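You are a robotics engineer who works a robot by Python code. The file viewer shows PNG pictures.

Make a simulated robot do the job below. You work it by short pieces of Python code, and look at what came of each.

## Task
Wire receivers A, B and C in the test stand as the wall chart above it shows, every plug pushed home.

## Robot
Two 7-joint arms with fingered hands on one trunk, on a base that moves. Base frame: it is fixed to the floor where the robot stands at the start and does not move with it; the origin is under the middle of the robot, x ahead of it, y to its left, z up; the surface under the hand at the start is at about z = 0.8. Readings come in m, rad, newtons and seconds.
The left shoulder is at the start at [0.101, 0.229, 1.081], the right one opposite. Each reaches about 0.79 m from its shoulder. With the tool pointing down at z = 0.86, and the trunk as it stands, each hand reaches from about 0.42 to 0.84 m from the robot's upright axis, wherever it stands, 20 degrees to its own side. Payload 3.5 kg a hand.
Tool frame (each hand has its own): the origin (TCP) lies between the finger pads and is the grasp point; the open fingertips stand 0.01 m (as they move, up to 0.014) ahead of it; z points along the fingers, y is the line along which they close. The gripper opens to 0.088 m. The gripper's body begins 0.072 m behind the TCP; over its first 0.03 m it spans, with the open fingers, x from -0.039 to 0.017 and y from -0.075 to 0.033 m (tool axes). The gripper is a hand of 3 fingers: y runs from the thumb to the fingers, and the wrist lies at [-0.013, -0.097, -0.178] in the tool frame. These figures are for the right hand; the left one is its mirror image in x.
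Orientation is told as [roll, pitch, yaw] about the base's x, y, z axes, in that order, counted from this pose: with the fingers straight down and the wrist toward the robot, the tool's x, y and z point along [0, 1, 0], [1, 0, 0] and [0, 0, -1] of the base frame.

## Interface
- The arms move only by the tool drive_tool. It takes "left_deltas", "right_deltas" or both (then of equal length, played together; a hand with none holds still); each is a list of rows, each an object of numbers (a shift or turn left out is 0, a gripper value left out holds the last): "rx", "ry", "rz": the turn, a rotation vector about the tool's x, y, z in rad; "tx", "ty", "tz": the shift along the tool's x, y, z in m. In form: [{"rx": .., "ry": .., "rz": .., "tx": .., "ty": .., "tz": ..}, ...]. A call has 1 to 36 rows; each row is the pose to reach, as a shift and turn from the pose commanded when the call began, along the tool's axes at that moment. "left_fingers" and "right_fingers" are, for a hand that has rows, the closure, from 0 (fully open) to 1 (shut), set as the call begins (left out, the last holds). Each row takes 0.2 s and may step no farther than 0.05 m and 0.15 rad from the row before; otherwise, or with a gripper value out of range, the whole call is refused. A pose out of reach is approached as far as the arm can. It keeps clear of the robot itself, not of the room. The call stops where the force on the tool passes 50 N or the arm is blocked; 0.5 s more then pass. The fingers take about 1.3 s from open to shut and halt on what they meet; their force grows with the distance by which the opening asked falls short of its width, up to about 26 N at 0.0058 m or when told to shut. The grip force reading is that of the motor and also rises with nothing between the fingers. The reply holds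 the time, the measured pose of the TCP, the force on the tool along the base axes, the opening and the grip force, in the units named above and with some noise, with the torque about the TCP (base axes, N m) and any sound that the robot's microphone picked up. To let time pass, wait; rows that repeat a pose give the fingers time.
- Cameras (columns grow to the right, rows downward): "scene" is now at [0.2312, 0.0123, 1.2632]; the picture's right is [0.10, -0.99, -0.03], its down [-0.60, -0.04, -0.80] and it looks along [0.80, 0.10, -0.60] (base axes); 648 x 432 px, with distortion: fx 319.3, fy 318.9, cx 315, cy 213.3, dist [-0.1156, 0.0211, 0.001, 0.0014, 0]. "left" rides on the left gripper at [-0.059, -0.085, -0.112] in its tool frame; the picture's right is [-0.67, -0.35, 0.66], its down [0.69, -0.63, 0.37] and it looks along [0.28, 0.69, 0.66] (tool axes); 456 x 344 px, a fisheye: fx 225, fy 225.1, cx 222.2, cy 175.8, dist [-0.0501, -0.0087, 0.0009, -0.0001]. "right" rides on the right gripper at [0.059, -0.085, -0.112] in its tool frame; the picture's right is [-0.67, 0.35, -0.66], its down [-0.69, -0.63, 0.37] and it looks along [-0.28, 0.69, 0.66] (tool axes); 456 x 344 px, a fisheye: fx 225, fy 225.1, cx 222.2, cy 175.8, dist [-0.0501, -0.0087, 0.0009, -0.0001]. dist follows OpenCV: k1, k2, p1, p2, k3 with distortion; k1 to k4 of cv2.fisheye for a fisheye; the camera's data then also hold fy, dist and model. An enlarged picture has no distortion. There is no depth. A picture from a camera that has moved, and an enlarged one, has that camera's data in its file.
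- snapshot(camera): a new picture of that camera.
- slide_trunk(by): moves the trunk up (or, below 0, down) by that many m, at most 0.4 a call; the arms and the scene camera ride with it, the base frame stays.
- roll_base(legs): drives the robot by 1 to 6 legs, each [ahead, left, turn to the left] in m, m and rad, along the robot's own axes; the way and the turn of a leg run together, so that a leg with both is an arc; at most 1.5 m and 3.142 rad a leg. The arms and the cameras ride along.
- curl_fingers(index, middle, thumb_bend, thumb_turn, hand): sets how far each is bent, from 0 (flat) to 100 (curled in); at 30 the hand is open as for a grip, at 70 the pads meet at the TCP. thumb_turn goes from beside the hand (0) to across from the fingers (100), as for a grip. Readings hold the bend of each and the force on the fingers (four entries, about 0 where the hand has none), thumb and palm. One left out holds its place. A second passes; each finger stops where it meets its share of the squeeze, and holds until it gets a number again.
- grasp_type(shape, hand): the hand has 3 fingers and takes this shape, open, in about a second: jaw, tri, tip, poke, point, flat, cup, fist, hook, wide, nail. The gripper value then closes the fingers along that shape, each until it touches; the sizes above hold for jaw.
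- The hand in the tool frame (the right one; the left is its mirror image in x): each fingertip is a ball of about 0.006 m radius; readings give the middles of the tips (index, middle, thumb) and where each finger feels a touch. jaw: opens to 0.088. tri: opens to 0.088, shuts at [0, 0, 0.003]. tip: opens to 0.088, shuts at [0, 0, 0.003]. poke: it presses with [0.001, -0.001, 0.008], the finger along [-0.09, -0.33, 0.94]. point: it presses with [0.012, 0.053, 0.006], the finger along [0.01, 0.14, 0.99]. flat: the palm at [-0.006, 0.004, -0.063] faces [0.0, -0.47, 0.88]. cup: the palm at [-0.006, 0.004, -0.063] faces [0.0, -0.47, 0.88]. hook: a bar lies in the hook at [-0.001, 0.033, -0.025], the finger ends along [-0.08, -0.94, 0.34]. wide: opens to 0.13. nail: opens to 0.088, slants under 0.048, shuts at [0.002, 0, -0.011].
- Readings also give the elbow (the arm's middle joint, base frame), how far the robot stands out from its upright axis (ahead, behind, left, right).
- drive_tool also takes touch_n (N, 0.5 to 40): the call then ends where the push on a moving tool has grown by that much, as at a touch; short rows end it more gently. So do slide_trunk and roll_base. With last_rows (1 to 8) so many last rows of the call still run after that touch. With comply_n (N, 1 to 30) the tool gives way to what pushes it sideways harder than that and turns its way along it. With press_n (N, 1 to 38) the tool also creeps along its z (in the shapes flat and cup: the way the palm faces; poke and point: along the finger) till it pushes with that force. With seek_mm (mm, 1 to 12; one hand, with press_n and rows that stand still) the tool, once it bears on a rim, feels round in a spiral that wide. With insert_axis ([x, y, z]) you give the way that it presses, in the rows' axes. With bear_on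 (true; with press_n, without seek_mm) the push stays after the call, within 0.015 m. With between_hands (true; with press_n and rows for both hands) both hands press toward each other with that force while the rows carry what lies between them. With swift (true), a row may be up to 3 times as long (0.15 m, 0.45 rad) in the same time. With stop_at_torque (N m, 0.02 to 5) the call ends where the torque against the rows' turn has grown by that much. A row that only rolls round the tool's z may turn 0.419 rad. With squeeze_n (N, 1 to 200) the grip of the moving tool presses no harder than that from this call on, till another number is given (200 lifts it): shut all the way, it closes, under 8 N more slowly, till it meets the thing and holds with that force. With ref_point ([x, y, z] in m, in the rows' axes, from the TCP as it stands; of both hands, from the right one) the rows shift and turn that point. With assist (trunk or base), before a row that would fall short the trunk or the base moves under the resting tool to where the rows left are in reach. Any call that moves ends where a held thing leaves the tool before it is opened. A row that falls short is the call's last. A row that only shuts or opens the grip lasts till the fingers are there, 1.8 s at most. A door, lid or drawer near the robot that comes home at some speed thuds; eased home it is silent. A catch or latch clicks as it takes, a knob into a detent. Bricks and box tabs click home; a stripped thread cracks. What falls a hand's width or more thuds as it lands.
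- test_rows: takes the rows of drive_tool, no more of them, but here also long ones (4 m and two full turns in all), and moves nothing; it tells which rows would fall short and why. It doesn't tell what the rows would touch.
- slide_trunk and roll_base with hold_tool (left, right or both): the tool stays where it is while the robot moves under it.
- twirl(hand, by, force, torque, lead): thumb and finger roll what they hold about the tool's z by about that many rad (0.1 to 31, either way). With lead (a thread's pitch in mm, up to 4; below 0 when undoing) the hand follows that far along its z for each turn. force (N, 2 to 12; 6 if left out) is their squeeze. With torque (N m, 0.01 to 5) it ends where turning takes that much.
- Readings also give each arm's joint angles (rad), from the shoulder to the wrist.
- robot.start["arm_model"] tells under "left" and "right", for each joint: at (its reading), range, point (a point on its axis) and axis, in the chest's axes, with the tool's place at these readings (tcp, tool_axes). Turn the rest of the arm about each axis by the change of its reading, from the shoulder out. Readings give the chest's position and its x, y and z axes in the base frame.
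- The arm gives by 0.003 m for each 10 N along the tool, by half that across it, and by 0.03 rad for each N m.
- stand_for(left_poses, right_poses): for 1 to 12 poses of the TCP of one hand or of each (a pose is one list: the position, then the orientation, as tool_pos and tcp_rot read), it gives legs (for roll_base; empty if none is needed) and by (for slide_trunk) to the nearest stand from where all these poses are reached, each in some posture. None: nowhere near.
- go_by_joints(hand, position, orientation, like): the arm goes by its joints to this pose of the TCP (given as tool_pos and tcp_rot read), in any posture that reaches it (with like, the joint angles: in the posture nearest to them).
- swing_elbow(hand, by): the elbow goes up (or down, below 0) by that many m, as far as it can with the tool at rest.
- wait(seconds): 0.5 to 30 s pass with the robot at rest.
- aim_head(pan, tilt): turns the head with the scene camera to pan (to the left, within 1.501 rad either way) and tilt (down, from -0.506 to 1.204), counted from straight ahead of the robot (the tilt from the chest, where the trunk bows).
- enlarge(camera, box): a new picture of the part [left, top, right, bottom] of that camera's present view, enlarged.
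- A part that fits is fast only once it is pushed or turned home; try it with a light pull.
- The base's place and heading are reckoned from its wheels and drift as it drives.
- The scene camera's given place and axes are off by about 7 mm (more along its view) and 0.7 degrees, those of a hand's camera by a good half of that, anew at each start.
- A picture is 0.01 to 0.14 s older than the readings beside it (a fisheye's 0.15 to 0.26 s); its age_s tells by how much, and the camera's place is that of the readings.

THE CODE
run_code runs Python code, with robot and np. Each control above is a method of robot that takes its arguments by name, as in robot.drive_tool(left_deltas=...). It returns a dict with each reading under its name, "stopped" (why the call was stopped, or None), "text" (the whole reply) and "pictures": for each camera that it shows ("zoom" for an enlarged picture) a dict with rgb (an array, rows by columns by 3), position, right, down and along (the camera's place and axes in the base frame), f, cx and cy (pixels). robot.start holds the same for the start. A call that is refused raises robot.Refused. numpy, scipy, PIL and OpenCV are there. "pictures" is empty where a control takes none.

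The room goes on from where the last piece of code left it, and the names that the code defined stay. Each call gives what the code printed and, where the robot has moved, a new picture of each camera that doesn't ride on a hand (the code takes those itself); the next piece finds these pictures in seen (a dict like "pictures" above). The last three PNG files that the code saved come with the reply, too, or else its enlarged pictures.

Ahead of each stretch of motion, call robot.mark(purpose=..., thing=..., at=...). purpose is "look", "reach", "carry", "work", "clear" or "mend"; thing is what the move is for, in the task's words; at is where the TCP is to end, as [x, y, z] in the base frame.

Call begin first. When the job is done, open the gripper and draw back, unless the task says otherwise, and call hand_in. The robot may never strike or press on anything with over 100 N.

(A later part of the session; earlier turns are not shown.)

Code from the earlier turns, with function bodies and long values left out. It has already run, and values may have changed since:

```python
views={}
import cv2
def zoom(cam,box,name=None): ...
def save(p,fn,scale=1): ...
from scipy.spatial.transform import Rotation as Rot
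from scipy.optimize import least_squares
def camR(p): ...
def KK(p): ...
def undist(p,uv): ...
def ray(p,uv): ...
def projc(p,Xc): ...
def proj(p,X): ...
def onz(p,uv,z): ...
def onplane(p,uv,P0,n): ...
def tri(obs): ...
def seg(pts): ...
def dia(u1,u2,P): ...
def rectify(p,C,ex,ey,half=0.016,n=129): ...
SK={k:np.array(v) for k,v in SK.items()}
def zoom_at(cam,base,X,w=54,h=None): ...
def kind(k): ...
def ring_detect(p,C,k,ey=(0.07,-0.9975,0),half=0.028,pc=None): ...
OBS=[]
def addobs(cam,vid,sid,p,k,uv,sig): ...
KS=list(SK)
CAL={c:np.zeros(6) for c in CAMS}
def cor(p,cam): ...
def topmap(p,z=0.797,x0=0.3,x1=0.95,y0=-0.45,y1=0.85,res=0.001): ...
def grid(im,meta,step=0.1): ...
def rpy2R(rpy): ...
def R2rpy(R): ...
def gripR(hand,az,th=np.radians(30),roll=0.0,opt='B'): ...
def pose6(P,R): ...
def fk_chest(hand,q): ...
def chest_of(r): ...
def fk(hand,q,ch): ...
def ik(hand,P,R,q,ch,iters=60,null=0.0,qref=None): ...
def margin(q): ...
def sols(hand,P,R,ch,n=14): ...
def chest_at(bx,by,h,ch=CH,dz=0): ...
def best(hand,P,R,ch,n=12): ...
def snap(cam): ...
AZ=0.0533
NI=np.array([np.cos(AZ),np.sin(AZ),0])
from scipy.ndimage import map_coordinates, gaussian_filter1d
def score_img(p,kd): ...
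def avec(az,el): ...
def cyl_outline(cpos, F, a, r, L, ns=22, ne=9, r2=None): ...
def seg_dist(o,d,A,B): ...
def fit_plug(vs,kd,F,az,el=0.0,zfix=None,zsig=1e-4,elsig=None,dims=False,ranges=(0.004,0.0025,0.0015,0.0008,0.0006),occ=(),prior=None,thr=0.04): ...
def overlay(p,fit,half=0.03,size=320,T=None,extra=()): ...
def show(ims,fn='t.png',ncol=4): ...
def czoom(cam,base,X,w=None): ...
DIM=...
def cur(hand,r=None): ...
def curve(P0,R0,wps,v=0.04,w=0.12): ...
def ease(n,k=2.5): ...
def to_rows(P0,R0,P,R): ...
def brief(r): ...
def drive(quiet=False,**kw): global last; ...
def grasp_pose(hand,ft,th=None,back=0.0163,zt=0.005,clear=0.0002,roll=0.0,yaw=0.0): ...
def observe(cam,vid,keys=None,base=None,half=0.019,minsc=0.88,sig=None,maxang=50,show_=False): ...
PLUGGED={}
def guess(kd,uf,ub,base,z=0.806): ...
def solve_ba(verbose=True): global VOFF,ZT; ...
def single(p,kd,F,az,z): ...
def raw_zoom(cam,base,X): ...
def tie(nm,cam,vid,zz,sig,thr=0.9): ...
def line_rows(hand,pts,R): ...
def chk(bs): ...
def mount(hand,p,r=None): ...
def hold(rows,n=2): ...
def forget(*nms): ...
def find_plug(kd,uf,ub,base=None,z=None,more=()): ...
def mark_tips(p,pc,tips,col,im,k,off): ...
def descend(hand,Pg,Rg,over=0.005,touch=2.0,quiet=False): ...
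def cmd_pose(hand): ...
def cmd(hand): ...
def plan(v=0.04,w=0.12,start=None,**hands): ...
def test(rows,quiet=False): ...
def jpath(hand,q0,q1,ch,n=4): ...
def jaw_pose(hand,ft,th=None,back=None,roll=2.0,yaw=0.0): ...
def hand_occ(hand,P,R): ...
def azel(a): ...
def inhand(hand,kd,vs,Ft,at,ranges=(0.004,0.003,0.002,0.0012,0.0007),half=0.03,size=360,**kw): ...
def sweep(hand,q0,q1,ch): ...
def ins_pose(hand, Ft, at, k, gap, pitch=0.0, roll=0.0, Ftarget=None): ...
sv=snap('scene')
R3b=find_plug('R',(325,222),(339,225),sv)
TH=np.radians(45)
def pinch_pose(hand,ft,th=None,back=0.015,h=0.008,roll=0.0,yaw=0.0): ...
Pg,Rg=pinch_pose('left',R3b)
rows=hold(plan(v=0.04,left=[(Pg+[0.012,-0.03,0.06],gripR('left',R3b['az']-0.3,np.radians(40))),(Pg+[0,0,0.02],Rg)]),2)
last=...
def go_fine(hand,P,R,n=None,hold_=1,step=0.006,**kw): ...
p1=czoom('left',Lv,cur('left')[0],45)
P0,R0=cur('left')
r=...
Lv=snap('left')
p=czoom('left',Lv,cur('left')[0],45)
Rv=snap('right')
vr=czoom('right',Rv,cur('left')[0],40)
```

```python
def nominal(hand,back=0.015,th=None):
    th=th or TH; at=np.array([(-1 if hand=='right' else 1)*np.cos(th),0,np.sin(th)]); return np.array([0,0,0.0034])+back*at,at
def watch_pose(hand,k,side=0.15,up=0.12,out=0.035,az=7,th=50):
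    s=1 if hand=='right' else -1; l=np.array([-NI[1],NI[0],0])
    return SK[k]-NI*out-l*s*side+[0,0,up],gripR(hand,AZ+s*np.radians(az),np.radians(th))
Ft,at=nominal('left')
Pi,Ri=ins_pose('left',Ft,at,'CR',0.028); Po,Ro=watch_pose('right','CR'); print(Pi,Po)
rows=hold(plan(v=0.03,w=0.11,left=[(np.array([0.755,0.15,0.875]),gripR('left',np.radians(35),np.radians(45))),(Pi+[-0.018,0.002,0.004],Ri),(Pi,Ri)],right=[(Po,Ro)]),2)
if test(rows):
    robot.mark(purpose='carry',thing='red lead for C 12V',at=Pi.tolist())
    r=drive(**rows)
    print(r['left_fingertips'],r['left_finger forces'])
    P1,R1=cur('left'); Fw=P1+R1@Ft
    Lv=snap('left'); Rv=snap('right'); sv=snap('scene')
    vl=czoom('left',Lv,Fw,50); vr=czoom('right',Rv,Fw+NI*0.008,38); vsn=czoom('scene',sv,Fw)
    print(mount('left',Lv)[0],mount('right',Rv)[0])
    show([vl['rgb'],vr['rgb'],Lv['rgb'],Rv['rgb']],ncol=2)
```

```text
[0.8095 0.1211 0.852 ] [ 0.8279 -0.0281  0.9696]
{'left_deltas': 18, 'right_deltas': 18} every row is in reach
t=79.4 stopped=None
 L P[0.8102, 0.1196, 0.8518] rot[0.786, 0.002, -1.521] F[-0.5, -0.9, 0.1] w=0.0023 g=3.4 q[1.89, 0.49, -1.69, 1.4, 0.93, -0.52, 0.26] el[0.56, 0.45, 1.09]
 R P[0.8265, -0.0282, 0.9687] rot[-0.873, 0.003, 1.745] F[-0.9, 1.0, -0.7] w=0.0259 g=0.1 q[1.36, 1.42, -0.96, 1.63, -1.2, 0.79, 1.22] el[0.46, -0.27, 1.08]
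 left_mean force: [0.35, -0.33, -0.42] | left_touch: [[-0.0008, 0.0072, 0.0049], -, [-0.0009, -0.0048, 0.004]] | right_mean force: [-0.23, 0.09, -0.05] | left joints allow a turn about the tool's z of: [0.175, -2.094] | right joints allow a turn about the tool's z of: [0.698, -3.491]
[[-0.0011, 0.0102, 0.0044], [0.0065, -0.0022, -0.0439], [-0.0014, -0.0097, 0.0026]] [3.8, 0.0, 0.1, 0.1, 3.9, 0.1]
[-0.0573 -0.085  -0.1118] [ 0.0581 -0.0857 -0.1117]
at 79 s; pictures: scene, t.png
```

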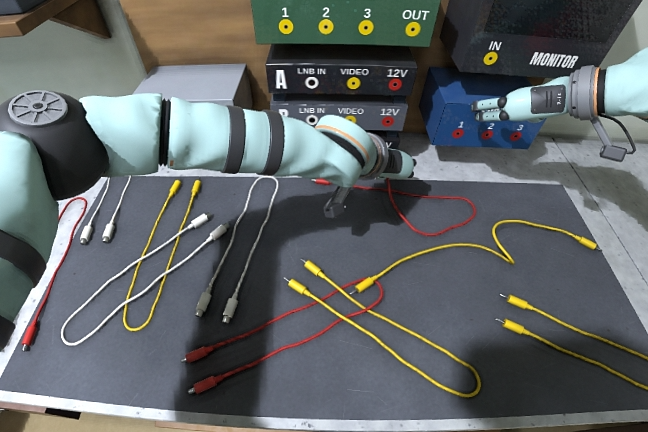

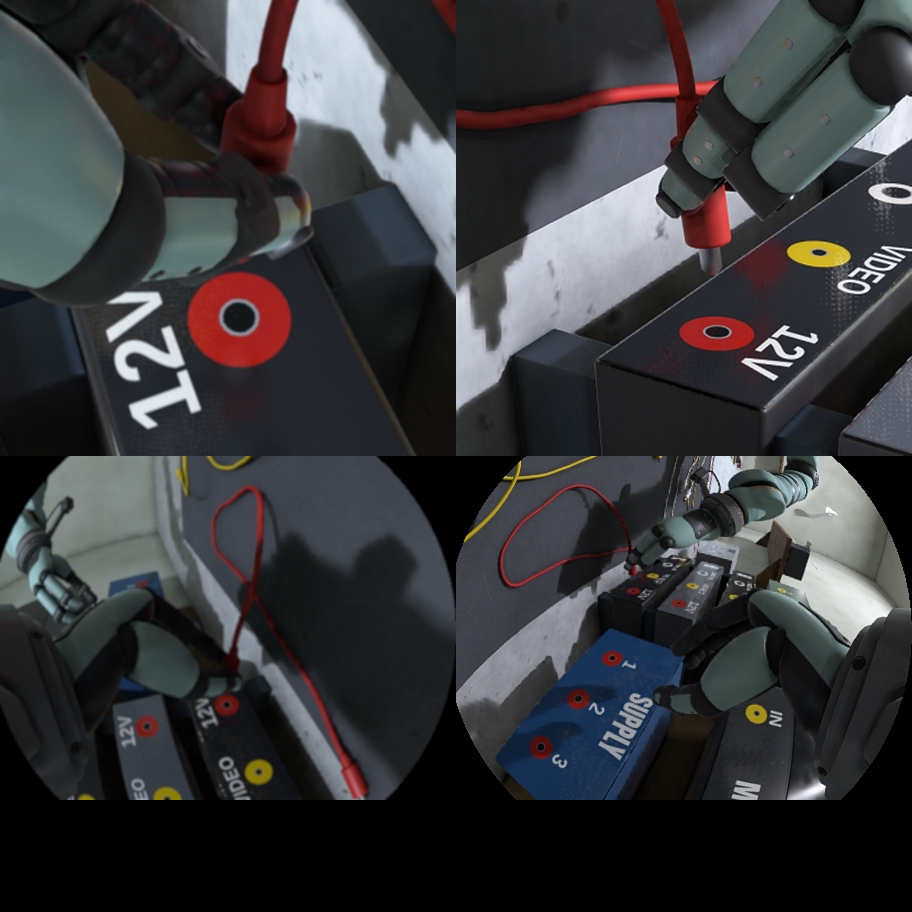

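```python
for kd,b in (('Y',(0.0040,0.0030)),('R',(0.0038,0.0030)),('W',(0.0043,0.0033))): DIM[kd].update(rb=b,Lb=0.0098)
def plug_samples(o,F,a,D):
    P,T,tag,C=cyl_outline(o,F,a,D['r'],D['L']); P=list(P);T=list(T);tag=list(tag);Cn=[C]*len(P)
    for s0,s1,r0,r1,tg,n in ((0.0012,D['Lp']-0.003,D['rp'],D['rp'],3,7),(-D['L']-0.001,-D['L']-D['Lb']+0.0008,D['rb'][0]-0.0001,D['rb'][1]+0.0001,4,7)):
        v=o-F; vp=v-a*(v@a); e1=vp/np.linalg.norm(vp); e2=np.cross(a,e1)
        for sg in (1,-1):
            for t in np.linspace(0,1,n):
                c=F+a*(s0+(s1-s0)*t); P.append(c+sg*e2*(r0+(r1-r0)*t)); T.append(a); tag.append(tg); Cn.append(c)
    return np.array(P),np.array(T),np.array(tag),np.array(Cn)
def hits_body(o,P,F,a,D,m=0.0005):
    d=P-o; d/=np.linalg.norm(d,axis=1)[:,None]; s=np.linspace(-0.03,0.03,61)
    Q=P[:,None,:]+s[None,:,None]*d[:,None,:]-F; ax=Q@a; rad=np.linalg.norm(Q-ax[...,None]*a,axis=2)
    return ((ax<m)&(ax>-D['L']-m)&(rad<D['r']+m)).any(1)
def fit2(vs,kd,F,az,el,occ=(),ranges=(0.004,0.003,0.002,0.0012,0.0007,0.0005),thr=0.035,psig=0.004,asig=0.25,prior=None):
    D=DIM[kd]; x=np.r_[F,az,el]; x0=x.copy(); SI=[score_img(p,kd) for p in vs]
    LU=[0.8*np.log(p['rgb'].astype(np.float32).mean(2)+25) for p in vs]
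    def model(x,p):
        P,T,tag,C=plug_samples(np.array(p['position']),x[:3],avec(x[3],x[4]),D)
        uv=proj(p,P); t=proj(p,P+T*2e-4)-uv; n=np.c_[t[:,1],-t[:,0]]; n/=np.linalg.norm(n,axis=1)[:,None]+1e-12
        n*=np.sign(((uv-proj(p,C))*n).sum(1))[:,None]
        return uv,n,tag,P
    for rg in ranges:
        T=[]
        for p,S,Lu in zip(vs,SI,LU):
            uv,n,tag,P=model(x,p); o=np.array(p['position']); ppm=np.linalg.norm(proj(p,P[0]+n[0,0]*1e-3*np.array(p['right'])+n[0,1]*1e-3*np.array(p['down']))-uv[0])*1e3
            m=max(rg*ppm,2.0); s=np.arange(-m-2,m+2.01,0.25); Q=uv[:,None,:]+s[None,:,None]*n[:,None,:]
            g=-gaussian_filter1d(map_coordinates(S,[Q[...,1],Q[...,0]],order=1,mode='nearest'),3.0,axis=1,order=1)*4
            g2=abs(gaussian_filter1d(map_coordinates(Lu,[Q[...,1],Q[...,0]],order=1,mode='nearest'),3.0,axis=1,order=1))*4
            g[tag==3]=g2[tag==3]; g[:,:8]=0;g[:,-8:]=0
            i=np.argmax(g*np.exp(-0.3*(s/m)**2),1); gm=g[np.arange(len(i)),i]
            H,W=S.shape; ok=(gm>thr)&(i>8)&(i<len(s)-9)&(uv[:,0]>3)&(uv[:,0]<W-4)&(uv[:,1]>3)&(uv[:,1]<H-4)
            if rg>0.0013: ok&=tag!=3
            d=P-o; dl=np.linalg.norm(d,axis=1); d=d/dl[:,None]; a=avec(x[3],x[4]); B=x[:3]-a*D['L']
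            dd,_=seg_dist(o,d,B-a*0.001,B-a*0.012); ok&=~((tag==2)&(dd<0.0045))
            dd,_=seg_dist(o,d,x[:3]+a*0.001,x[:3]+a*D['Lp']); ok&=~((tag==1)&(dd<D['rp']+0.0005)&(kd=='W'))
            ok&=~((tag>2)&hits_body(o,P,x[:3],a,D))
            for A_,B_,r_ in occ:
                dd,ss=seg_dist(o,d,A_,B_); ok&=~((dd<r_)&(ss<dl+0.002))
            T.append((uv+s[i][:,None]*n,ok,ppm,tag))
        def f(x):
            res=[]
            for p,(tu,ok,ppm,tag) in zip(vs,T):
                uv,n,_,_=model(x,p); res.append((((uv-tu)*n).sum(1)/max(0.0001*ppm,0.4,rg*ppm*0.15)*np.array([1,.7,.7,.8,.7])[tag])[ok])
            return np.concatenate(res)
        def ff(x):
            r=f(x); r=np.sign(r)*np.sqrt(np.log1p(r**2))
            return np.concatenate([r,(x[:3]-x0[:3])/psig,(x[3:5]-x0[3:5])/asig]+([prior(x)] if prior else []))
        so=least_squares(ff,x,x_scale=[1e-3]*3+[.05]*2,max_nfev=25); x=so.x
    sd=np.sqrt(np.diag(np.linalg.inv(so.jac.T@so.jac))); r=f(x)
    return dict(F=x[:3],az=x[3],el=x[4],a=avec(x[3],x[4]),r=D['r'],L=D['L'],sd=sd,n=[int(t[1].sum()) for t in T],inl=float((abs(r)<2).mean()),cost=float((abs(r)<1.5).sum()),T=T,kd=kd)
def overlay2(p,fit,half=0.03,size=400,extra=(),gain=1.0,centre=0.005):
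    F,a=fit['F'],fit['a']; o=np.array(p['position'])
    c=proj(p,F-a*centre)[0]; ppm=np.linalg.norm(proj(p,F-a*centre+1e-3*np.array(p['down']))[0]-c)*1e3; k=size/(2*half*ppm)
    M=np.array([[k,0,size/2-k*c[0]],[0,k,size/2-k*c[1]]]); im=cv2.warpAffine(np.clip(p['rgb']*gain,0,255).astype(np.uint8),M,(size,size),flags=cv2.INTER_CUBIC)
    def dots(uv,col,rad=5):
        for u in uv: cv2.circle(im,tuple(int(round(v*8)) for v in (M[:,:2]@u+M[:,2])),rad,col,-1,cv2.LINE_AA,3)
    P,_,tag,_=plug_samples(o,F,a,DIM[fit['kd']]); uv=proj(p,P)
    dots(uv[tag==0][::2],(0,255,0)); dots(uv[(tag==1)|(tag==2)],(0,255,0)); dots(uv[tag>2][::2],(0,255,255)); dots(proj(p,F+a*DIM[fit['kd']]['Lp']),(0,255,255),10)
    for X in extra: dots(proj(p,X),(255,0,255),10)
    return im
NV=[0]
def register(cam,k=None,base=None,keep=False,keys=None):
    # a corrector for this snapshot, fitted to the sockets that it shows
    NV[0]+=1; vid='%s%d'%(cam[0].upper(),NV[0]); n0=len(OBS)
    import io,contextlib
    if keys is None and k is not None: keys=sorted([q for q in KS if q not in PLUGGED],key=lambda q:np.linalg.norm(SK[q]-SK[k]))[:9]
    with contextlib.redirect_stdout(io.StringIO()): base=observe(cam,vid,keys=keys,base=base,half=0.018,maxang=52)
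    ob=OBS[n0:]
    if not keep: del OBS[n0:]
    c=CAL[cam].copy()
    def f(v):
        res=[v/np.array([.003]*3+[.0015]*3)]
        for o in ob:
            q=Rot.from_rotvec(c[:3]+v[:3]).inv().apply(o['R'].T@(SK[o['k']]-o['o'])-c[3:]-v[3:]); res.append((q/np.linalg.norm(q)-o['d'])/(0.0003 if o['k']==k else 0.0008))
        return np.concatenate(res)
    so=least_squares(f,np.zeros(6),loss='soft_l1',f_scale=2,x_scale=1e-3); c=c+so.x
    def cz(X,w=None,raw=False):
        w=w or (54 if cam=='scene' else 38)
        p=base if raw else zoom_at(cam,cor(base,cam),X,w,w if cam!='scene' else None)
        R=camR(p); R2=R@Rot.from_rotvec(c[:3]).as_matrix()
        return dict(p,position=np.array(p['position'])+R@c[3:],right=R2[:,0],down=R2[:,1],along=R2[:,2])
    cz.info='%s[%s] d=%s res=%.1f'%(cam,' '.join(o['k'] for o in ob),np.round(camR(base)@so.x[3:]*1e3,1),np.sqrt((so.fun[6:]**2).mean()*3) if ob else -1); cz.base=base; cz.n=len(ob)
    return cz
cl=register('left','CR',Lv,keep=True); cr=register('right','CR',Rv,keep=True,keys=KS); print(cl.info,cr.info)
solve_ba()
cl=register('left','CR',Lv); cr=register('right','CR',Rv); print(cl.info,cr.info)
LV=np.array([-NI[1],NI[0],0]); SF=np.array([NI,LV,[0,0,1.]])
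def report(ft,k):
    tip=ft['F']+ft['a']*DIM[ft['kd']]['Lp']
    print('shoulder',np.round(SF@(ft['F']-SK[k])*1e3,2),'tip',np.round(SF@(tip-SK[k])*1e3,2),'yaw,pitch',np.round(np.degrees([ft['az']-AZ,ft['el']]),1),ft['n'],round(ft['inl'],2),'sd',np.round(ft['sd'][:3]*1e3,2),np.round(np.degrees(ft['sd'][3:]),1))
vs=[cl(Fw,45),cr(Fw,38)]
H=fit2(vs,'R',Fw,AZ,0,occ=hand_occ('left',P1,R1)[:2]); report(H,'CR')
show([overlay2(v,H,size=500,extra=[SK['CR']],gain=1.4) for v in vs])
```

```text
left[CR CV BR] d=[-1.9 -2.3  0.9] res=0.4 right[MI P1 P2 P3] d=[-3.  -0.8 -1.7] res=0.3
scene [ 0.0024  0.0148  0.0023 -0.0001 -0.0054  0.0042] [0.0014 0.0012 0.0011 0.0006 0.0008 0.0006]
right [ 0.0013 -0.0042 -0.0051 -0.002   0.0011 -0.0009] [0.0012 0.0012 0.0014 0.0006 0.0004 0.0004]
left [ 0.0001  0.0006  0.0022  0.0035  0.0016 -0.0024] [0.0014 0.0012 0.0011 0.0006 0.0005 0.0005]
rms {'L1': 0.5, 'R2': 0.3, 'l1': 0.9, 'l4': 0.5, 'left_a': 0.4, 'r1': 0.8, 'r4': 0.5, 'right_a': 0.3, 's0': 0.2, 's1': 0.7, 's3': 0.4, 's4': 0.4, 'scene_a': 0.2}
ZT 0.8003+-0.0004 CV [0.8533 0.1897 0.8503] sd [0.0005 0.0004 0.0006]
left[CR CV BR] d=[-0.4  0.   0.1] res=0.1 right[CR CV BR BV CL P1 BL] d=[ 0.  -0.7 -0.6] res=0.7
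shoulder [-27.39  -2.66  -1.  ] tip [-17.96  -2.26   0.07] yaw,pitch [2.4 6.5] [20, 45] 0.8 sd [0.08 0.16 0.1 ] [0.4 0.2]
at 79 s; pictures: t.png
```

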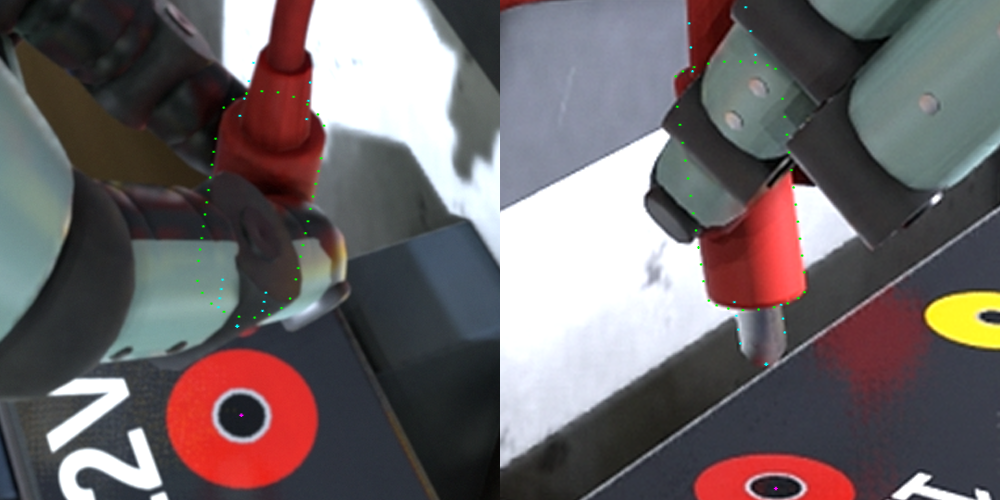

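```python
def rot_between(a,b):
    v=np.cross(a,b); s=np.linalg.norm(v)
    return np.eye(3) if s<1e-9 else Rot.from_rotvec(v/s*np.arctan2(s,a@b)).as_matrix()
def aim(hand,H,k,tipgap,gain=1.0):
    P0,R0=cur(hand); Lp=DIM[H['kd']]['Lp']; tip=H['F']+H['a']*Lp
    dR=Rot.from_rotvec(Rot.from_matrix(rot_between(H['a'],NI)).as_rotvec()*gain).as_matrix()
    tip2=SK[k]-NI*tipgap
    return tip2+dR@(P0-tip),dR@R0,dict(H,F=tip2-dR@H['a']*Lp,a=dR@H['a'])
def measure(hand,kd,k,F,a,cams=None,keep=False,ranges=(0.003,0.002,0.0012,0.0007,0.0005),size=420,quiet=False):
    cams=cams or ['left','right']; cs=[register(c,k,keep=keep) for c in cams]
    if not quiet: print(' '.join(c.info for c in cs))
    vs=[c(F,45 if n==hand else None) for c,n in zip(cs,cams)]; P,R=cur(hand); occ=hand_occ(hand,P,R)[:2]
    H=fit2(vs,kd,F,*azel(a),occ=occ,ranges=ranges); report(H,k)
    H['ims']=[overlay2(v,H,size=size,extra=[SK[k]],gain=1.4) for v in vs]; H['vs']=vs
    return H
P,R,Hp=aim('left',H,'CR',0.003)
robot.mark(purpose='carry',thing='red lead for C 12V',at=P.tolist())
r=go_fine('left',P,R,hold_=2)
H=measure('left','R','CR',Hp['F'],Hp['a']); show(H['ims'])
```

```text
t=80.9 stopped=None
 L P[0.8269, 0.1252, 0.8557] rot[0.675, 0.0, -1.559] F[0.9, -0.9, -0.6] w=0.0040 g=3.0 q[2.04, 0.44, -1.92, 1.25, 1.59, -0.26, -0.28] el[0.56, 0.43, 1.12]
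 R P[0.8262, -0.0284, 0.9689] rot[-0.875, 0.004, 1.744] F[-0.1, -0.6, 0.8] w=0.0259 g=0.1 q[1.36, 1.43, -0.96, 1.63, -1.2, 0.8, 1.23] el[0.46, -0.28, 1.08]
 left_mean force: [0.05, -0.21, -0.08] | left_touch: [[-0.0011, 0.0062, 0.0051], -, [-0.001, -0.0049, 0.0033]] | right_mean force: [0.13, 0.06, 0.39] | left joints allow a turn about the tool's z of: [0.0, 0.0]
left[CV BR] d=[0.1 0.4 0.1] res=0.3 right[BR BV P1 BL] d=[-0.4 -0.8 -0.4] res=0.4
shoulder [-11.05   2.31   0.52] tip [-1.55  2.62  0.75] yaw,pitch [1.9 1.4] [17, 42] 0.8 sd [0.08 0.17 0.1 ] [0.4 0.2]
at 81 s; pictures: scene, t.png
```

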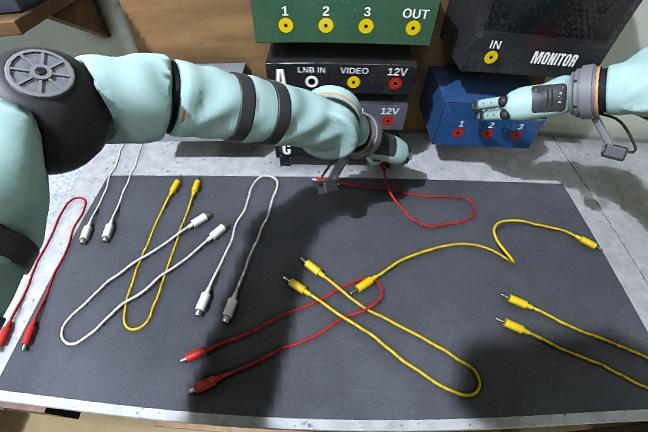

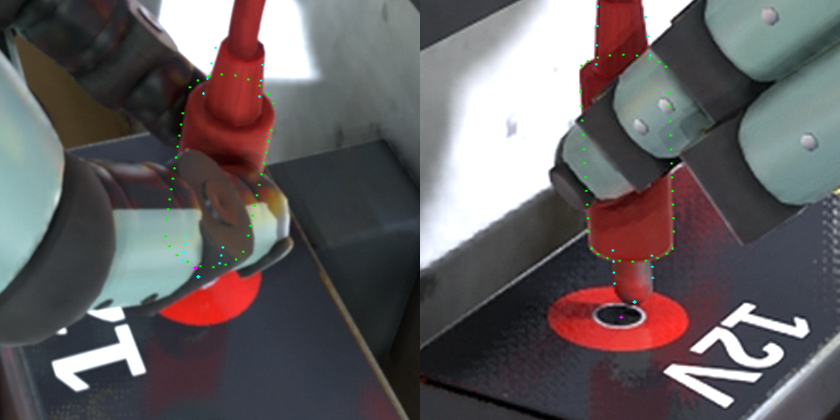

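```python
P,R,Hp=aim('left',H,'CR',0.0015,gain=0); P0=cur('left')[0]; print(P-P0)
robot.mark(purpose='carry',thing='red lead for C 12V',at=P.tolist())
r=go_fine('left',P,R,n=2,hold_=2); print(cur('left')[0]-P)
H=measure('left','R','CR',Hp['F'],Hp['a']); show(H['ims'])
```

```text
[ 0.0002 -0.0026 -0.0008]
t=82.4 stopped=None
 L P[0.825, 0.1223, 0.8545] rot[0.675, 0.0, -1.559] F[-0.6, -0.3, -0.6] w=0.0045 g=2.9 q[2.05, 0.44, -1.92, 1.25, 1.55, -0.26, -0.23] el[0.56, 0.43, 1.13]
 R P[0.8264, -0.0283, 0.9687] rot[-0.873, 0.002, 1.746] F[-0.2, 0.5, 1.5] w=0.0259 g=0.1 q[1.36, 1.43, -0.96, 1.63, -1.2, 0.8, 1.23] el[0.46, -0.28, 1.08]
 left_mean force: [-0.4, 0.03, -0.06] | left_touch: [[-0.0013, 0.0059, 0.0035], -, [0.0008, -0.0055, 0.0029]] | right_mean force: [0.14, -0.1, -0.04] | left joints allow a turn about the tool's z of: [0.0, 0.0]
[-0.0021 -0.0003 -0.0004]
left[CV BR] d=[ 2.9 -0.3 -0.1] res=0.2 right[CR BR BV P1 BL] d=[ 0.  -0.8 -0.7] res=0.7
shoulder [-11.85  -0.56  -0.74] tip [-2.35 -0.4  -0.42] yaw,pitch [0.9 1.9] [22, 42] 0.75 sd [0.07 0.15 0.09] [0.4 0.2]
at 82 s; pictures: scene, t.png
```

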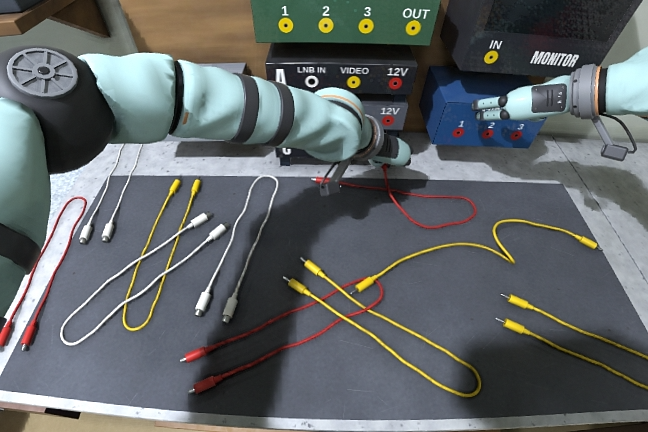

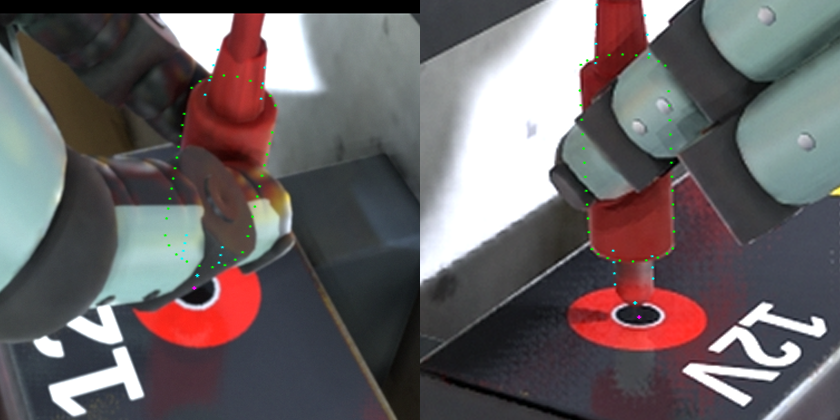

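```python
def push_rows(hand,d,lat=np.zeros(3),step=0.001,n0=2):
    P0,R0=cur(hand); n=int(np.ceil(abs(d)/step))
    return to_rows(P0,R0,[P0+NI*d*(i+1)/n+lat*min(1,(i+1)/n0) for i in range(n)],[R0]*n)
P0,R0=cur('left')
robot.mark(purpose='work',thing='red plug into C 12V',at=(P0+NI*0.012).tolist())
rows=push_rows('left',0.0125,LV*0.0003+[0,0,0.0003])
r=drive(left_deltas=rows+[rows[-1]],touch_n=4.0); print(SF@(cur('left')[0]-P0),r['left_fingertips'],r['left_finger forces'])
H=measure('left','R','CR',H['F']+cur('left')[0]-P0,H['a'],ranges=(0.004,0.003,0.002,0.0012,0.0007)); show(H['ims'])
```

```text
t=85.1 stopped=stopped in row 11 (left hand): the force on the tool changed by as much as was asked; the commanded pose now lies on the row's line, as far along as the tool got
 L P[0.8335, 0.1228, 0.8545] rot[0.675, 0.0, -1.559] F[-2.0, -1.0, -0.5] w=0.0039 g=4.7 q[2.01, 0.43, -1.88, 1.21, 1.67, -0.29, -0.38] el[0.56, 0.43, 1.11]
 R P[0.8263, -0.0283, 0.9688] rot[-0.873, 0.002, 1.746] F[-0.8, 0.0, -0.8] w=0.0259 g=0.0 q[1.36, 1.43, -0.96, 1.63, -1.2, 0.8, 1.23] el[0.46, -0.28, 1.08]
 left_touch: [[-0.0009, 0.0067, 0.0043], -, [-0.0013, -0.0061, 0.0028]] | left joints allow a turn about the tool's z of: [0.0, 0.0] | stopped in row 11 (left hand): the force on the tool changed by as much as was asked; the commanded pose now lies on the row's line, as far along as the tool got
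[0.0085 0.     0.    ] [[-0.0007, 0.0091, 0.0042], [0.0071, -0.003, -0.0471], [-0.0013, -0.0102, 0.0027]] [5.3, 0.0, 0.1, 0.0, 5.2, 0.1]
left[CV BR] d=[0.4 0.5 0.1] res=0.1 right[BR BV P1 BL] d=[-0.5 -1.2 -0.5] res=0.4
shoulder [-4.23 -1.12 -0.05] tip [ 5.27 -1.19  0.11] yaw,pitch [-0.4  1. ] [19, 34] 0.72 sd [0.14 0.16 0.09] [0.4 0.2]
at 85 s; pictures: scene, t.png
```

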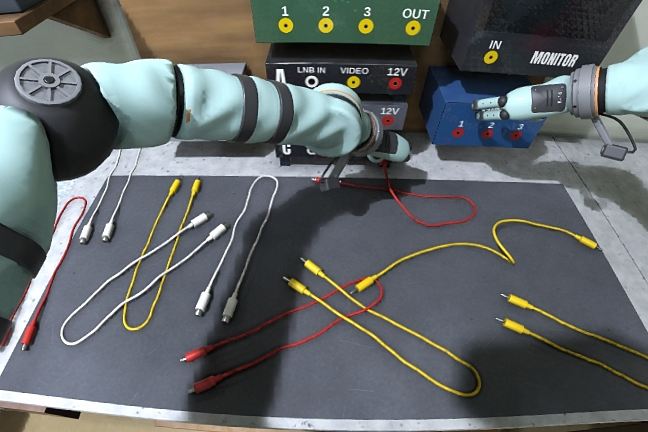

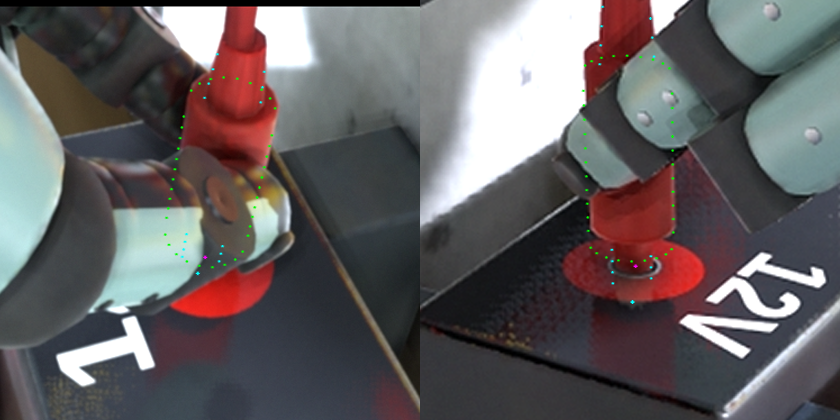

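```python
P0,R0=cur('left')
robot.mark(purpose='work',thing='red plug into C 12V',at=(P0+NI*0.006).tolist())
rows=push_rows('left',0.008); z=dict(tx=0.0)
r=drive(left_deltas=[z,z]+rows+[rows[-1]]*2,left_fingers=1.0,squeeze_n=9,touch_n=12); print(SF@(cur('left')[0]-P0),r['left_fingertips'],r['left_finger forces'])
def look(k,cams=('left','right'),size=420,half=0.03,off=0.01,gain=1.4):
    ims=[]
    for c in cams:
        bs=snap(c); p=czoom(c,bs,SK[k]-NI*off,None); X=SK[k]-NI*off
        cc=proj(p,X)[0]; ppm=np.linalg.norm(proj(p,X+1e-3*np.array(p['down']))[0]-cc)*1e3; kk=size/(2*half*ppm)
        ims.append(cv2.warpAffine(np.clip(p['rgb']*gain,0,255).astype(np.uint8),np.array([[kk,0,size/2-kk*cc[0]],[0,kk,size/2-kk*cc[1]]]),(size,size),flags=cv2.INTER_CUBIC))
    return ims
show(look('CR'))
```

```text
t=87.8 stopped=None
 L P[0.8363, 0.1229, 0.8553] rot[0.669, -0.002, -1.562] F[-10.7, -0.6, -0.5] w=0.0035 g=9.2 q[1.98, 0.43, -1.82, 1.16, 1.75, -0.34, -0.48] el[0.56, 0.43, 1.1]
 R P[0.8274, -0.0274, 0.9683] rot[-0.873, 0.003, 1.744] F[0.0, 0.2, 0.5] w=0.0259 g=0.1 q[1.36, 1.42, -0.96, 1.62, -1.2, 0.8, 1.22] el[0.46, -0.28, 1.08]
 left_mean force: [-10.1, -0.39, 0.39] | left_touch: [[-0.0008, 0.0054, 0.0035], -, [-0.002, -0.0055, 0.0034]] | right_mean force: [-0.11, -0.25, -0.29] | left joints allow a turn about the tool's z of: [0.873, 0.0]
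[ 0.0028 -0.      0.0008] [[-0.002, 0.0087, 0.004], [0.0065, -0.002, -0.0496], [-0.0018, -0.0086, 0.0026]] [10.0, 0.0, 0.0, 0.1, 11.2, 0.0]
at 88 s; pictures: scene, t.png
```

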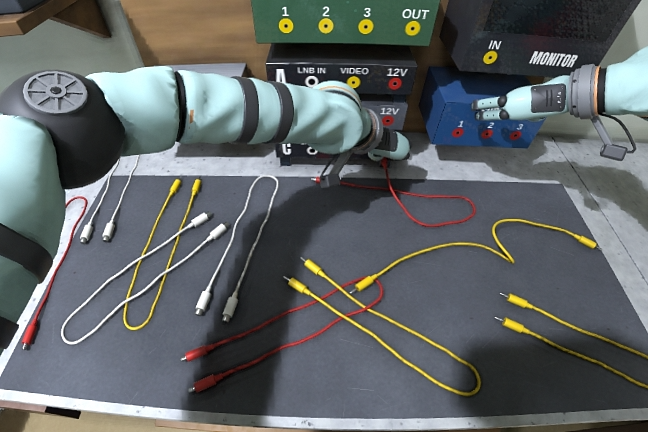

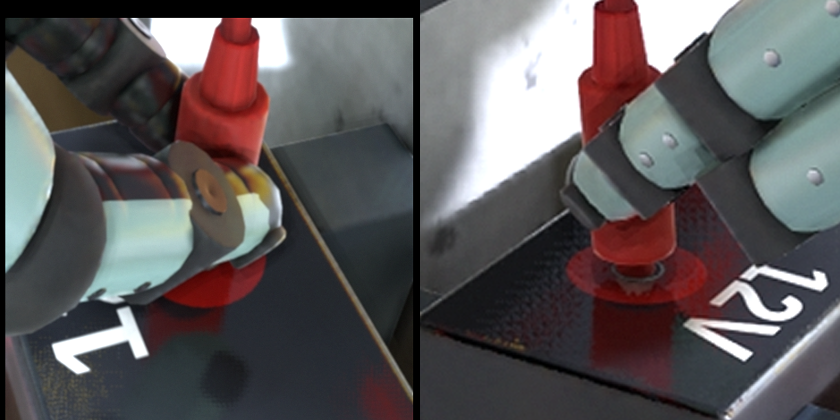

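```python
P0,R0=cur('left')
robot.mark(purpose='work',thing='red plug into C 12V',at=(P0+NI*0.004).tolist())
rows=push_rows('left',0.006); z=dict(tx=0.0)
r=drive(left_deltas=[z,z]+rows+[rows[-1]]*2,left_fingers=1.0,squeeze_n=16,touch_n=12); print(SF@(cur('left')[0]-P0),r['left_fingertips'],r['left_finger forces'])
show(look('CR'))
```

```text
t=90.0 stopped=None
 L P[0.8419, 0.1245, 0.8563] rot[0.669, -0.002, -1.562] F[-13.0, 0.1, 1.6] w=0.0038 g=15.9 q[1.95, 0.42, -1.78, 1.13, 1.79, -0.37, -0.55] el[0.56, 0.43, 1.1]
 R P[0.8272, -0.0273, 0.9685] rot[-0.873, 0.003, 1.744] F[0.6, -0.3, 0.3] w=0.0259 g=0.1 q[1.36, 1.42, -0.96, 1.62, -1.2, 0.8, 1.22] el[0.46, -0.28, 1.08]
 left_mean force: [-12.22, 0.18, 1.5] | left_touch: [[-0.0014, 0.006, 0.0045], -, [-0.002, -0.0054, 0.0043]] | right_mean force: [0.18, 0.04, -0.2] | left joints allow a turn about the tool's z of: [0.698, 0.0] | heard: snap
[0.0057 0.0013 0.001 ] [[-0.0019, 0.0093, 0.0036], [0.0065, -0.002, -0.0494], [-0.0018, -0.0077, 0.0016]] [15.9, 0.0, 0.1, 0.0, 16.5, 0.0]
at 90 s; pictures: scene, t.png
```

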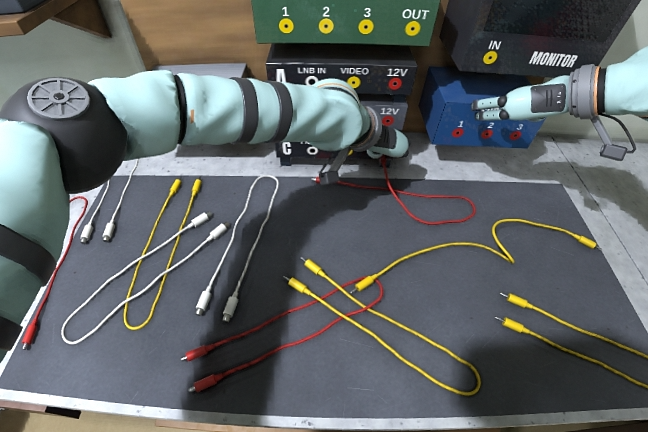

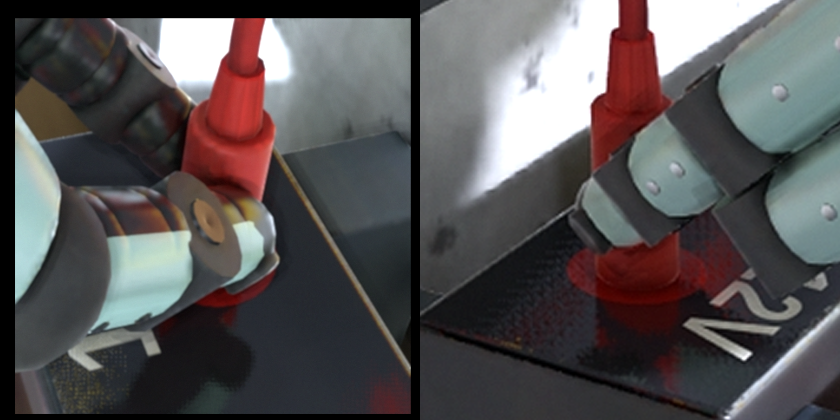

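```python
P0,R0=cur('left'); off=(cmd('left')[0]-P0); print(SF@off)
robot.mark(purpose='work',thing='red plug in C 12V, light pull',at=P0.tolist())
rows=push_rows('left',-(off@NI+0.002),step=0.002)
r=drive(left_deltas=rows+[rows[-1]]*2); print(SF@(cur('left')[0]-P0),r['left_finger forces'])
show(look('CR'))
```

```text
[ 0.0049 -0.0005 -0.0017]
t=91.5 stopped=None
 L P[0.8396, 0.1236, 0.8541] rot[0.672, -0.001, -1.56] F[-1.6, -0.5, 1.1] w=0.0037 g=6.8 q[1.98, 0.43, -1.82, 1.16, 1.73, -0.34, -0.47] el[0.56, 0.43, 1.11]
 R P[0.8287, -0.0293, 0.9692] rot[-0.87, 0.001, 1.745] F[-0.7, -0.4, -0.2] w=0.0259 g=0.0 q[1.36, 1.43, -0.96, 1.63, -1.2, 0.8, 1.23] el[0.46, -0.28, 1.08]
 left_mean force: [-1.02, -0.02, 0.82] | left_touch: [[-0.0008, 0.0056, 0.004], -, [-0.0001, -0.0061, 0.0037]] | right_mean force: [0.06, -0.31, -0.02] | left joints allow a turn about the tool's z of: [0.873, 0.0]
[-0.0023 -0.0008 -0.0022] [7.9, 0.0, 0.0, 0.0, 7.3, 0.0]
at 92 s; pictures: scene, t.png
```

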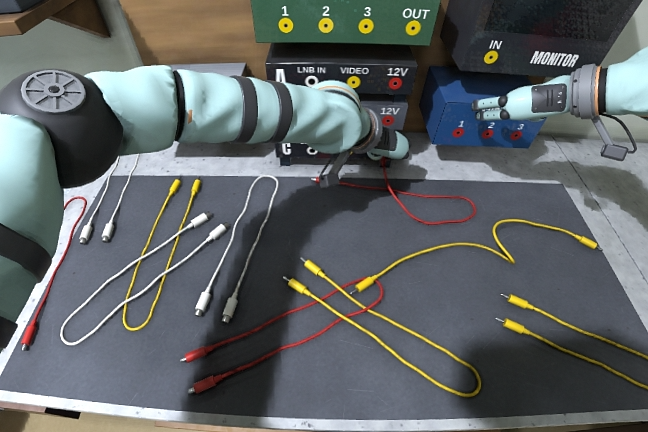

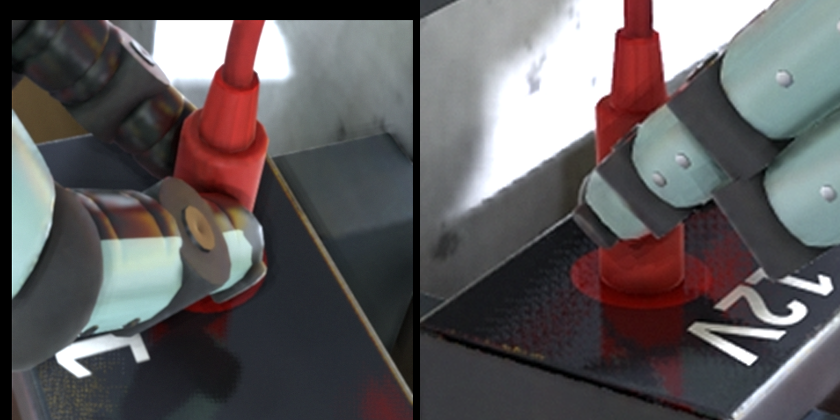

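```python
P0,R0=cur('left')
rows=push_rows('left',-0.0025,step=0.0013)
r=drive(left_deltas=rows+[rows[-1]]*2); print(SF@(cur('left')[0]-P0),r['left_finger forces'])
sv=snap('scene'); a=zoom('scene',[290,150,400,225],'zz')
show(look('CR')[1:]+[a['rgb']])
```

```text
t=92.8 stopped=None
 L P[0.838, 0.126, 0.8543] rot[0.672, 0.001, -1.56] F[2.3, 0.1, 0.1] w=0.0041 g=14.6 q[1.99, 0.44, -1.84, 1.18, 1.7, -0.32, -0.44] el[0.56, 0.43, 1.11]
 R P[0.8289, -0.0289, 0.9691] rot[-0.87, 0.001, 1.745] F[0.7, 0.0, -0.6] w=0.0259 g=0.1 q[1.36, 1.43, -0.96, 1.63, -1.2, 0.79, 1.23] el[0.46, -0.28, 1.08]
 left_mean force: [3.04, -0.66, 0.19] | left_touch: [[-0.0016, 0.0064, 0.0045], -, [0.001, -0.005, 0.0043]] | right_mean force: [0.09, 0.03, 0.11] | left joints allow a turn about the tool's z of: [0.873, 0.0]
[-0.0015  0.0025  0.0002] [12.6, 0.0, 0.1, 0.1, 11.6, 0.0]
at 93 s; pictures: scene, t.png
```

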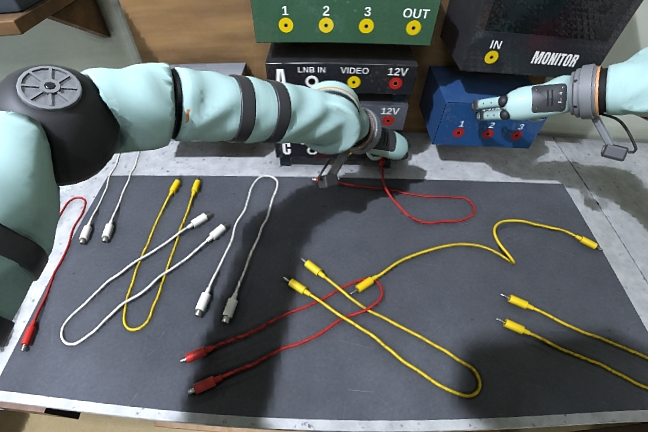

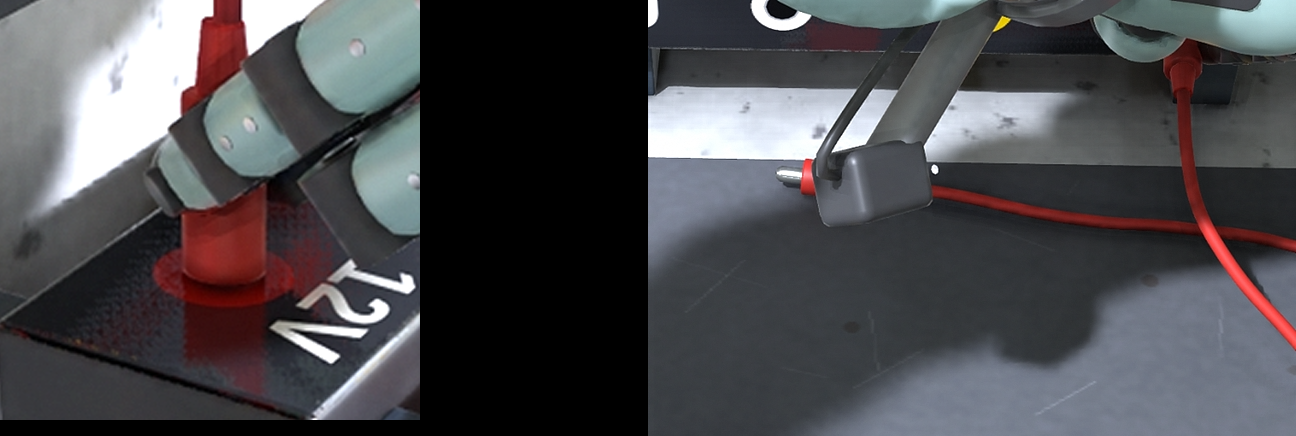

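```python
PLUGGED['CR']='R3b'
ch=chest_of(last)
F,az=guess('R',(316,180),(330,182),sv)
cr=register('right','CR'); cl=register('left','CR')
vs=[cor(views['zz'],'scene'),cr(F)]
R3a=fit_plug([cr(F)],'R',F,np.radians(80),zfix=0.806,elsig=0.003,ranges=(0.006,0.004,0.003,0.002,0.001)); print(R3a['F'],np.degrees(R3a['az']),R3a['n'],R3a['inl'])
R3a2=fit_plug([cl(F,raw=True)],'R',F,np.radians(80),zfix=0.806,elsig=0.003,ranges=(0.006,0.004,0.003,0.002,0.001)); print(R3a2['F'],np.degrees(R3a2['az']),R3a2['n'],R3a2['inl'])
show([overlay(cr(F),R3a),overlay(cl(F,raw=True),R3a2)])
q0=np.array(last['left_joint angles'])
for th in (35,45):
  for roll in (0,10,20):
    Ft,at=nominal('left',th=np.radians(th)); P,R=ins_pose('left',Ft,at,'P1',-0.008,roll=-np.radians(roll))
    q,e,Jp=ik('left',P,R,q0,ch); print(th,roll,np.round(q,2),round(e,4),Jp[3],Jp[5])
```

```text
[0.8169 0.2454 0.806 ] 84.38938527800705 [57] 0.9298245614035088
[0.8171 0.2447 0.8059] 84.24337216115504 [57] 0.7894736842105263
35 0 [ 1.99 -0.08 -1.54  0.38  2.12 -0.7  -0.79] 0.0157 [0.5255 0.2817 1.07  ] [0.744  0.096  1.0531]
35 10 [ 1.93 -0.14 -1.34  0.22  2.19 -0.65 -1.05] 0.0003 [0.5189 0.2719 1.0529] [0.757  0.1119 1.0365]
35 20 [ 1.83  0.05 -1.33  0.58  2.04 -0.41 -0.95] 0.0002 [0.5457 0.3276 1.0403] [0.7559 0.1336 1.0132]
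45 0 [ 1.99 -0.09 -1.65  0.44  1.92 -0.54 -0.7 ] 0.0002 [0.525  0.2809 1.0677] [0.7328 0.085  1.0371]
45 10 [ 2.    0.04 -1.76  0.68  1.74 -0.26 -0.44] 0.0002 [0.5416 0.3141 1.0782] [0.7316 0.1072 1.0182]
45 20 [ 1.86  0.11 -1.53  0.79  1.1  -0.19 -0.03] 0.0002 [0.5521 0.344  1.0495] [0.7311 0.1258 0.9958]
at 93 s; pictures: t.png
```

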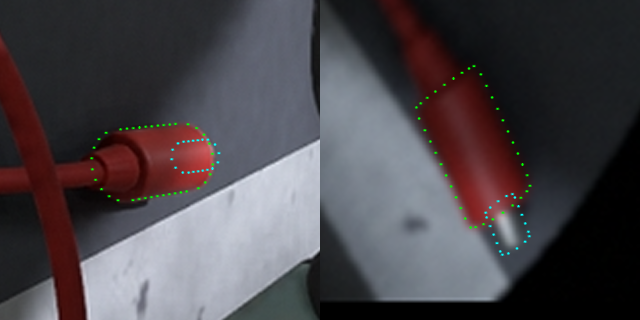

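```python
def release_then(hand,wps,v=0.04,w=0.12,others=None,hold_=2):
    Pc,Rc=cmd(hand); Pr=Pc+NI*0.0015
    first=[(Pr-Rc[:,2]*0.012+[0,0,0.012],Rc)]
    rows=plan(v=v,w=w,start={hand:(Pr,Rc)},**{hand:first+wps},**(others or {}))
    z=dict(tx=0.0); r0=to_rows(Pc,Rc,[Pr],[Rc])
    rows={k:(r0*2 if k.startswith(hand) else [z]*2)+v_ for k,v_ in rows.items()}
    return hold(rows,hold_)
Pg,Rg=pinch_pose('left',R3a,th=np.radians(42),yaw=np.radians(-6)); print(Pg)
Po,Ro=watch_pose('right','P1'); print(Po)
rows=release_then('left',[(np.array([0.785,0.165,0.905]),gripR('left',np.radians(30),np.radians(40))),(Pg+[-0.022,-0.008,0.065],Rg),(Pg+[-0.004,0,0.022],Rg)],others=dict(right=[(Po,Ro)]))
if test(rows):
    robot.mark(purpose='reach',thing='red lead for Supply 1, second plug',at=Pg.tolist())
    r=drive(**rows,left_fingers=0.72)
    Lv=snap('left'); p=czoom('left',Lv,R3a['F']-0.012*R3a['a'],45)
    ft=fit_plug([p],'R',R3a['F'],R3a['az'],zfix=0.806,zsig=0.002,elsig=0.003,ranges=(0.005,0.004,0.003,0.002,0.001,0.0006)); print(ft['F'],np.degrees(ft['az']),ft['inl'])
    show([Lv['rgb'],overlay(p,ft,half=0.04,size=400),look('CR',['right'])[0]])
```

```text
[0.815  0.2284 0.8099]
[ 0.8373 -0.1567  1.0201]
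{'left_deltas': 20, 'right_deltas': 20} every row is in reach
t=97.6 stopped=None
 L P[0.8119, 0.2264, 0.8293] rot[0.73, 0.003, -0.202] F[0.0, -0.5, 0.5] w=0.0240 g=0.1 q[2.11, 0.17, -2.04, 1.11, 1.63, -1.49, 1.5] el[0.55, 0.35, 1.12]
 R P[0.8393, -0.157, 1.0173] rot[-0.87, -0.001, 1.746] F[0.6, -1.0, 0.3] w=0.0259 g=0.1 q[1.36, 1.51, -0.87, 1.25, -1.06, 1.23, 0.74] el[0.44, -0.29, 1.09]
 left_mean force: [-0.08, 0.14, -0.07] | right_mean force: [0.47, -0.34, 0.01] | left joints allow a turn about the tool's z of: [1.222, -0.349] | right joints allow a turn about the tool's z of: [4.887, -3.316]
[0.8194 0.2461 0.805 ] 84.31890330060999 0.9473684210526315
at 98 s; pictures: scene, t.png
```

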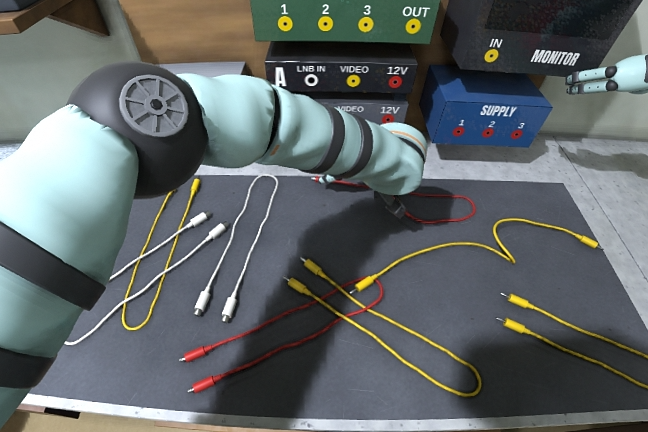

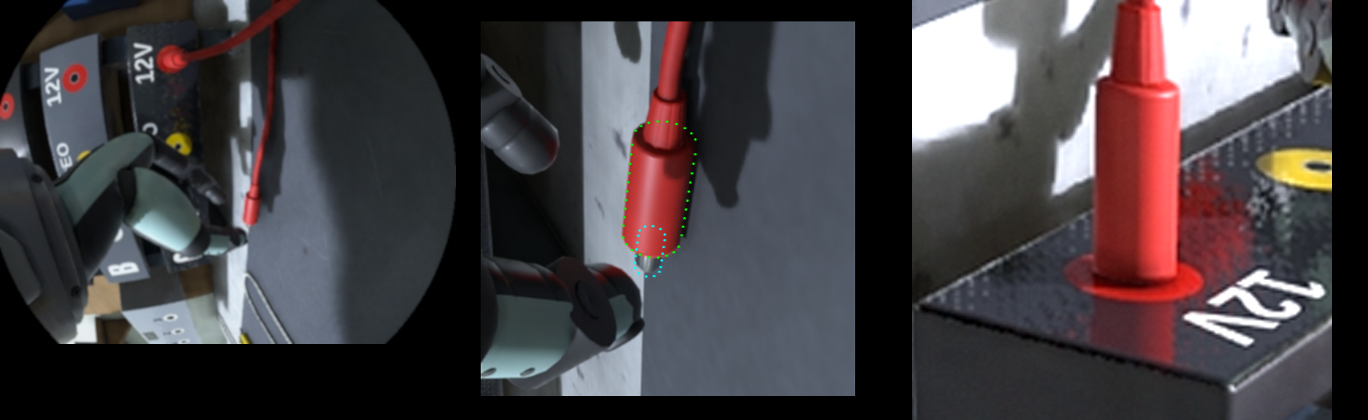

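```python
def pinch(hand,Pg,Rg,squeeze=4.5,n=5):
    r=descend(hand,Pg,Rg,over=0.005,touch=2.0,quiet=True)
    print('down',cur(hand)[0],r['stopped'] and 'touch',r[hand+'_finger forces'],r.get(hand+'_touch'))
    P0,R0=cur(hand)
    r=drive(quiet=True,**{hand+'_deltas':line_rows(hand,[P0+[0,0,0.0002]]*n,R0),hand+'_fingers':1.0},squeeze_n=squeeze)
    print('shut',cur(hand)[0],r[hand+'_contact_force'],r[hand+'_fingertips'],r[hand+'_finger forces'],r.get(hand+'_touch'))
    return r
robot.mark(purpose='reach',thing='red lead for Supply 1, second plug',at=Pg.tolist())
r=pinch('left',Pg+[0.0008,0,0],Rg)
Lv=snap('left'); show([czoom('left',Lv,cur('left')[0],45)['rgb']])
```

```text
down [0.8158 0.2299 0.8094] touch [0.1, 0.0, 0.0, 0.1, 0.4, 0.1] [None, None, [-0.0021, -0.0225, 0.0091]]
shut [0.8159 0.23   0.8098] [0.1, -0.6, 1.3] [[-0.001, 0.0083, 0.0037], [0.0076, -0.0029, -0.0447], [0.0, -0.012, 0.0016]] [4.8, 0.0, 0.1, 0.0, 3.2, 0.1] [[-0.0017, 0.0075, 0.0053], None, [0.0002, -0.0073, 0.003]]
at 102 s; pictures: scene, t.png
```

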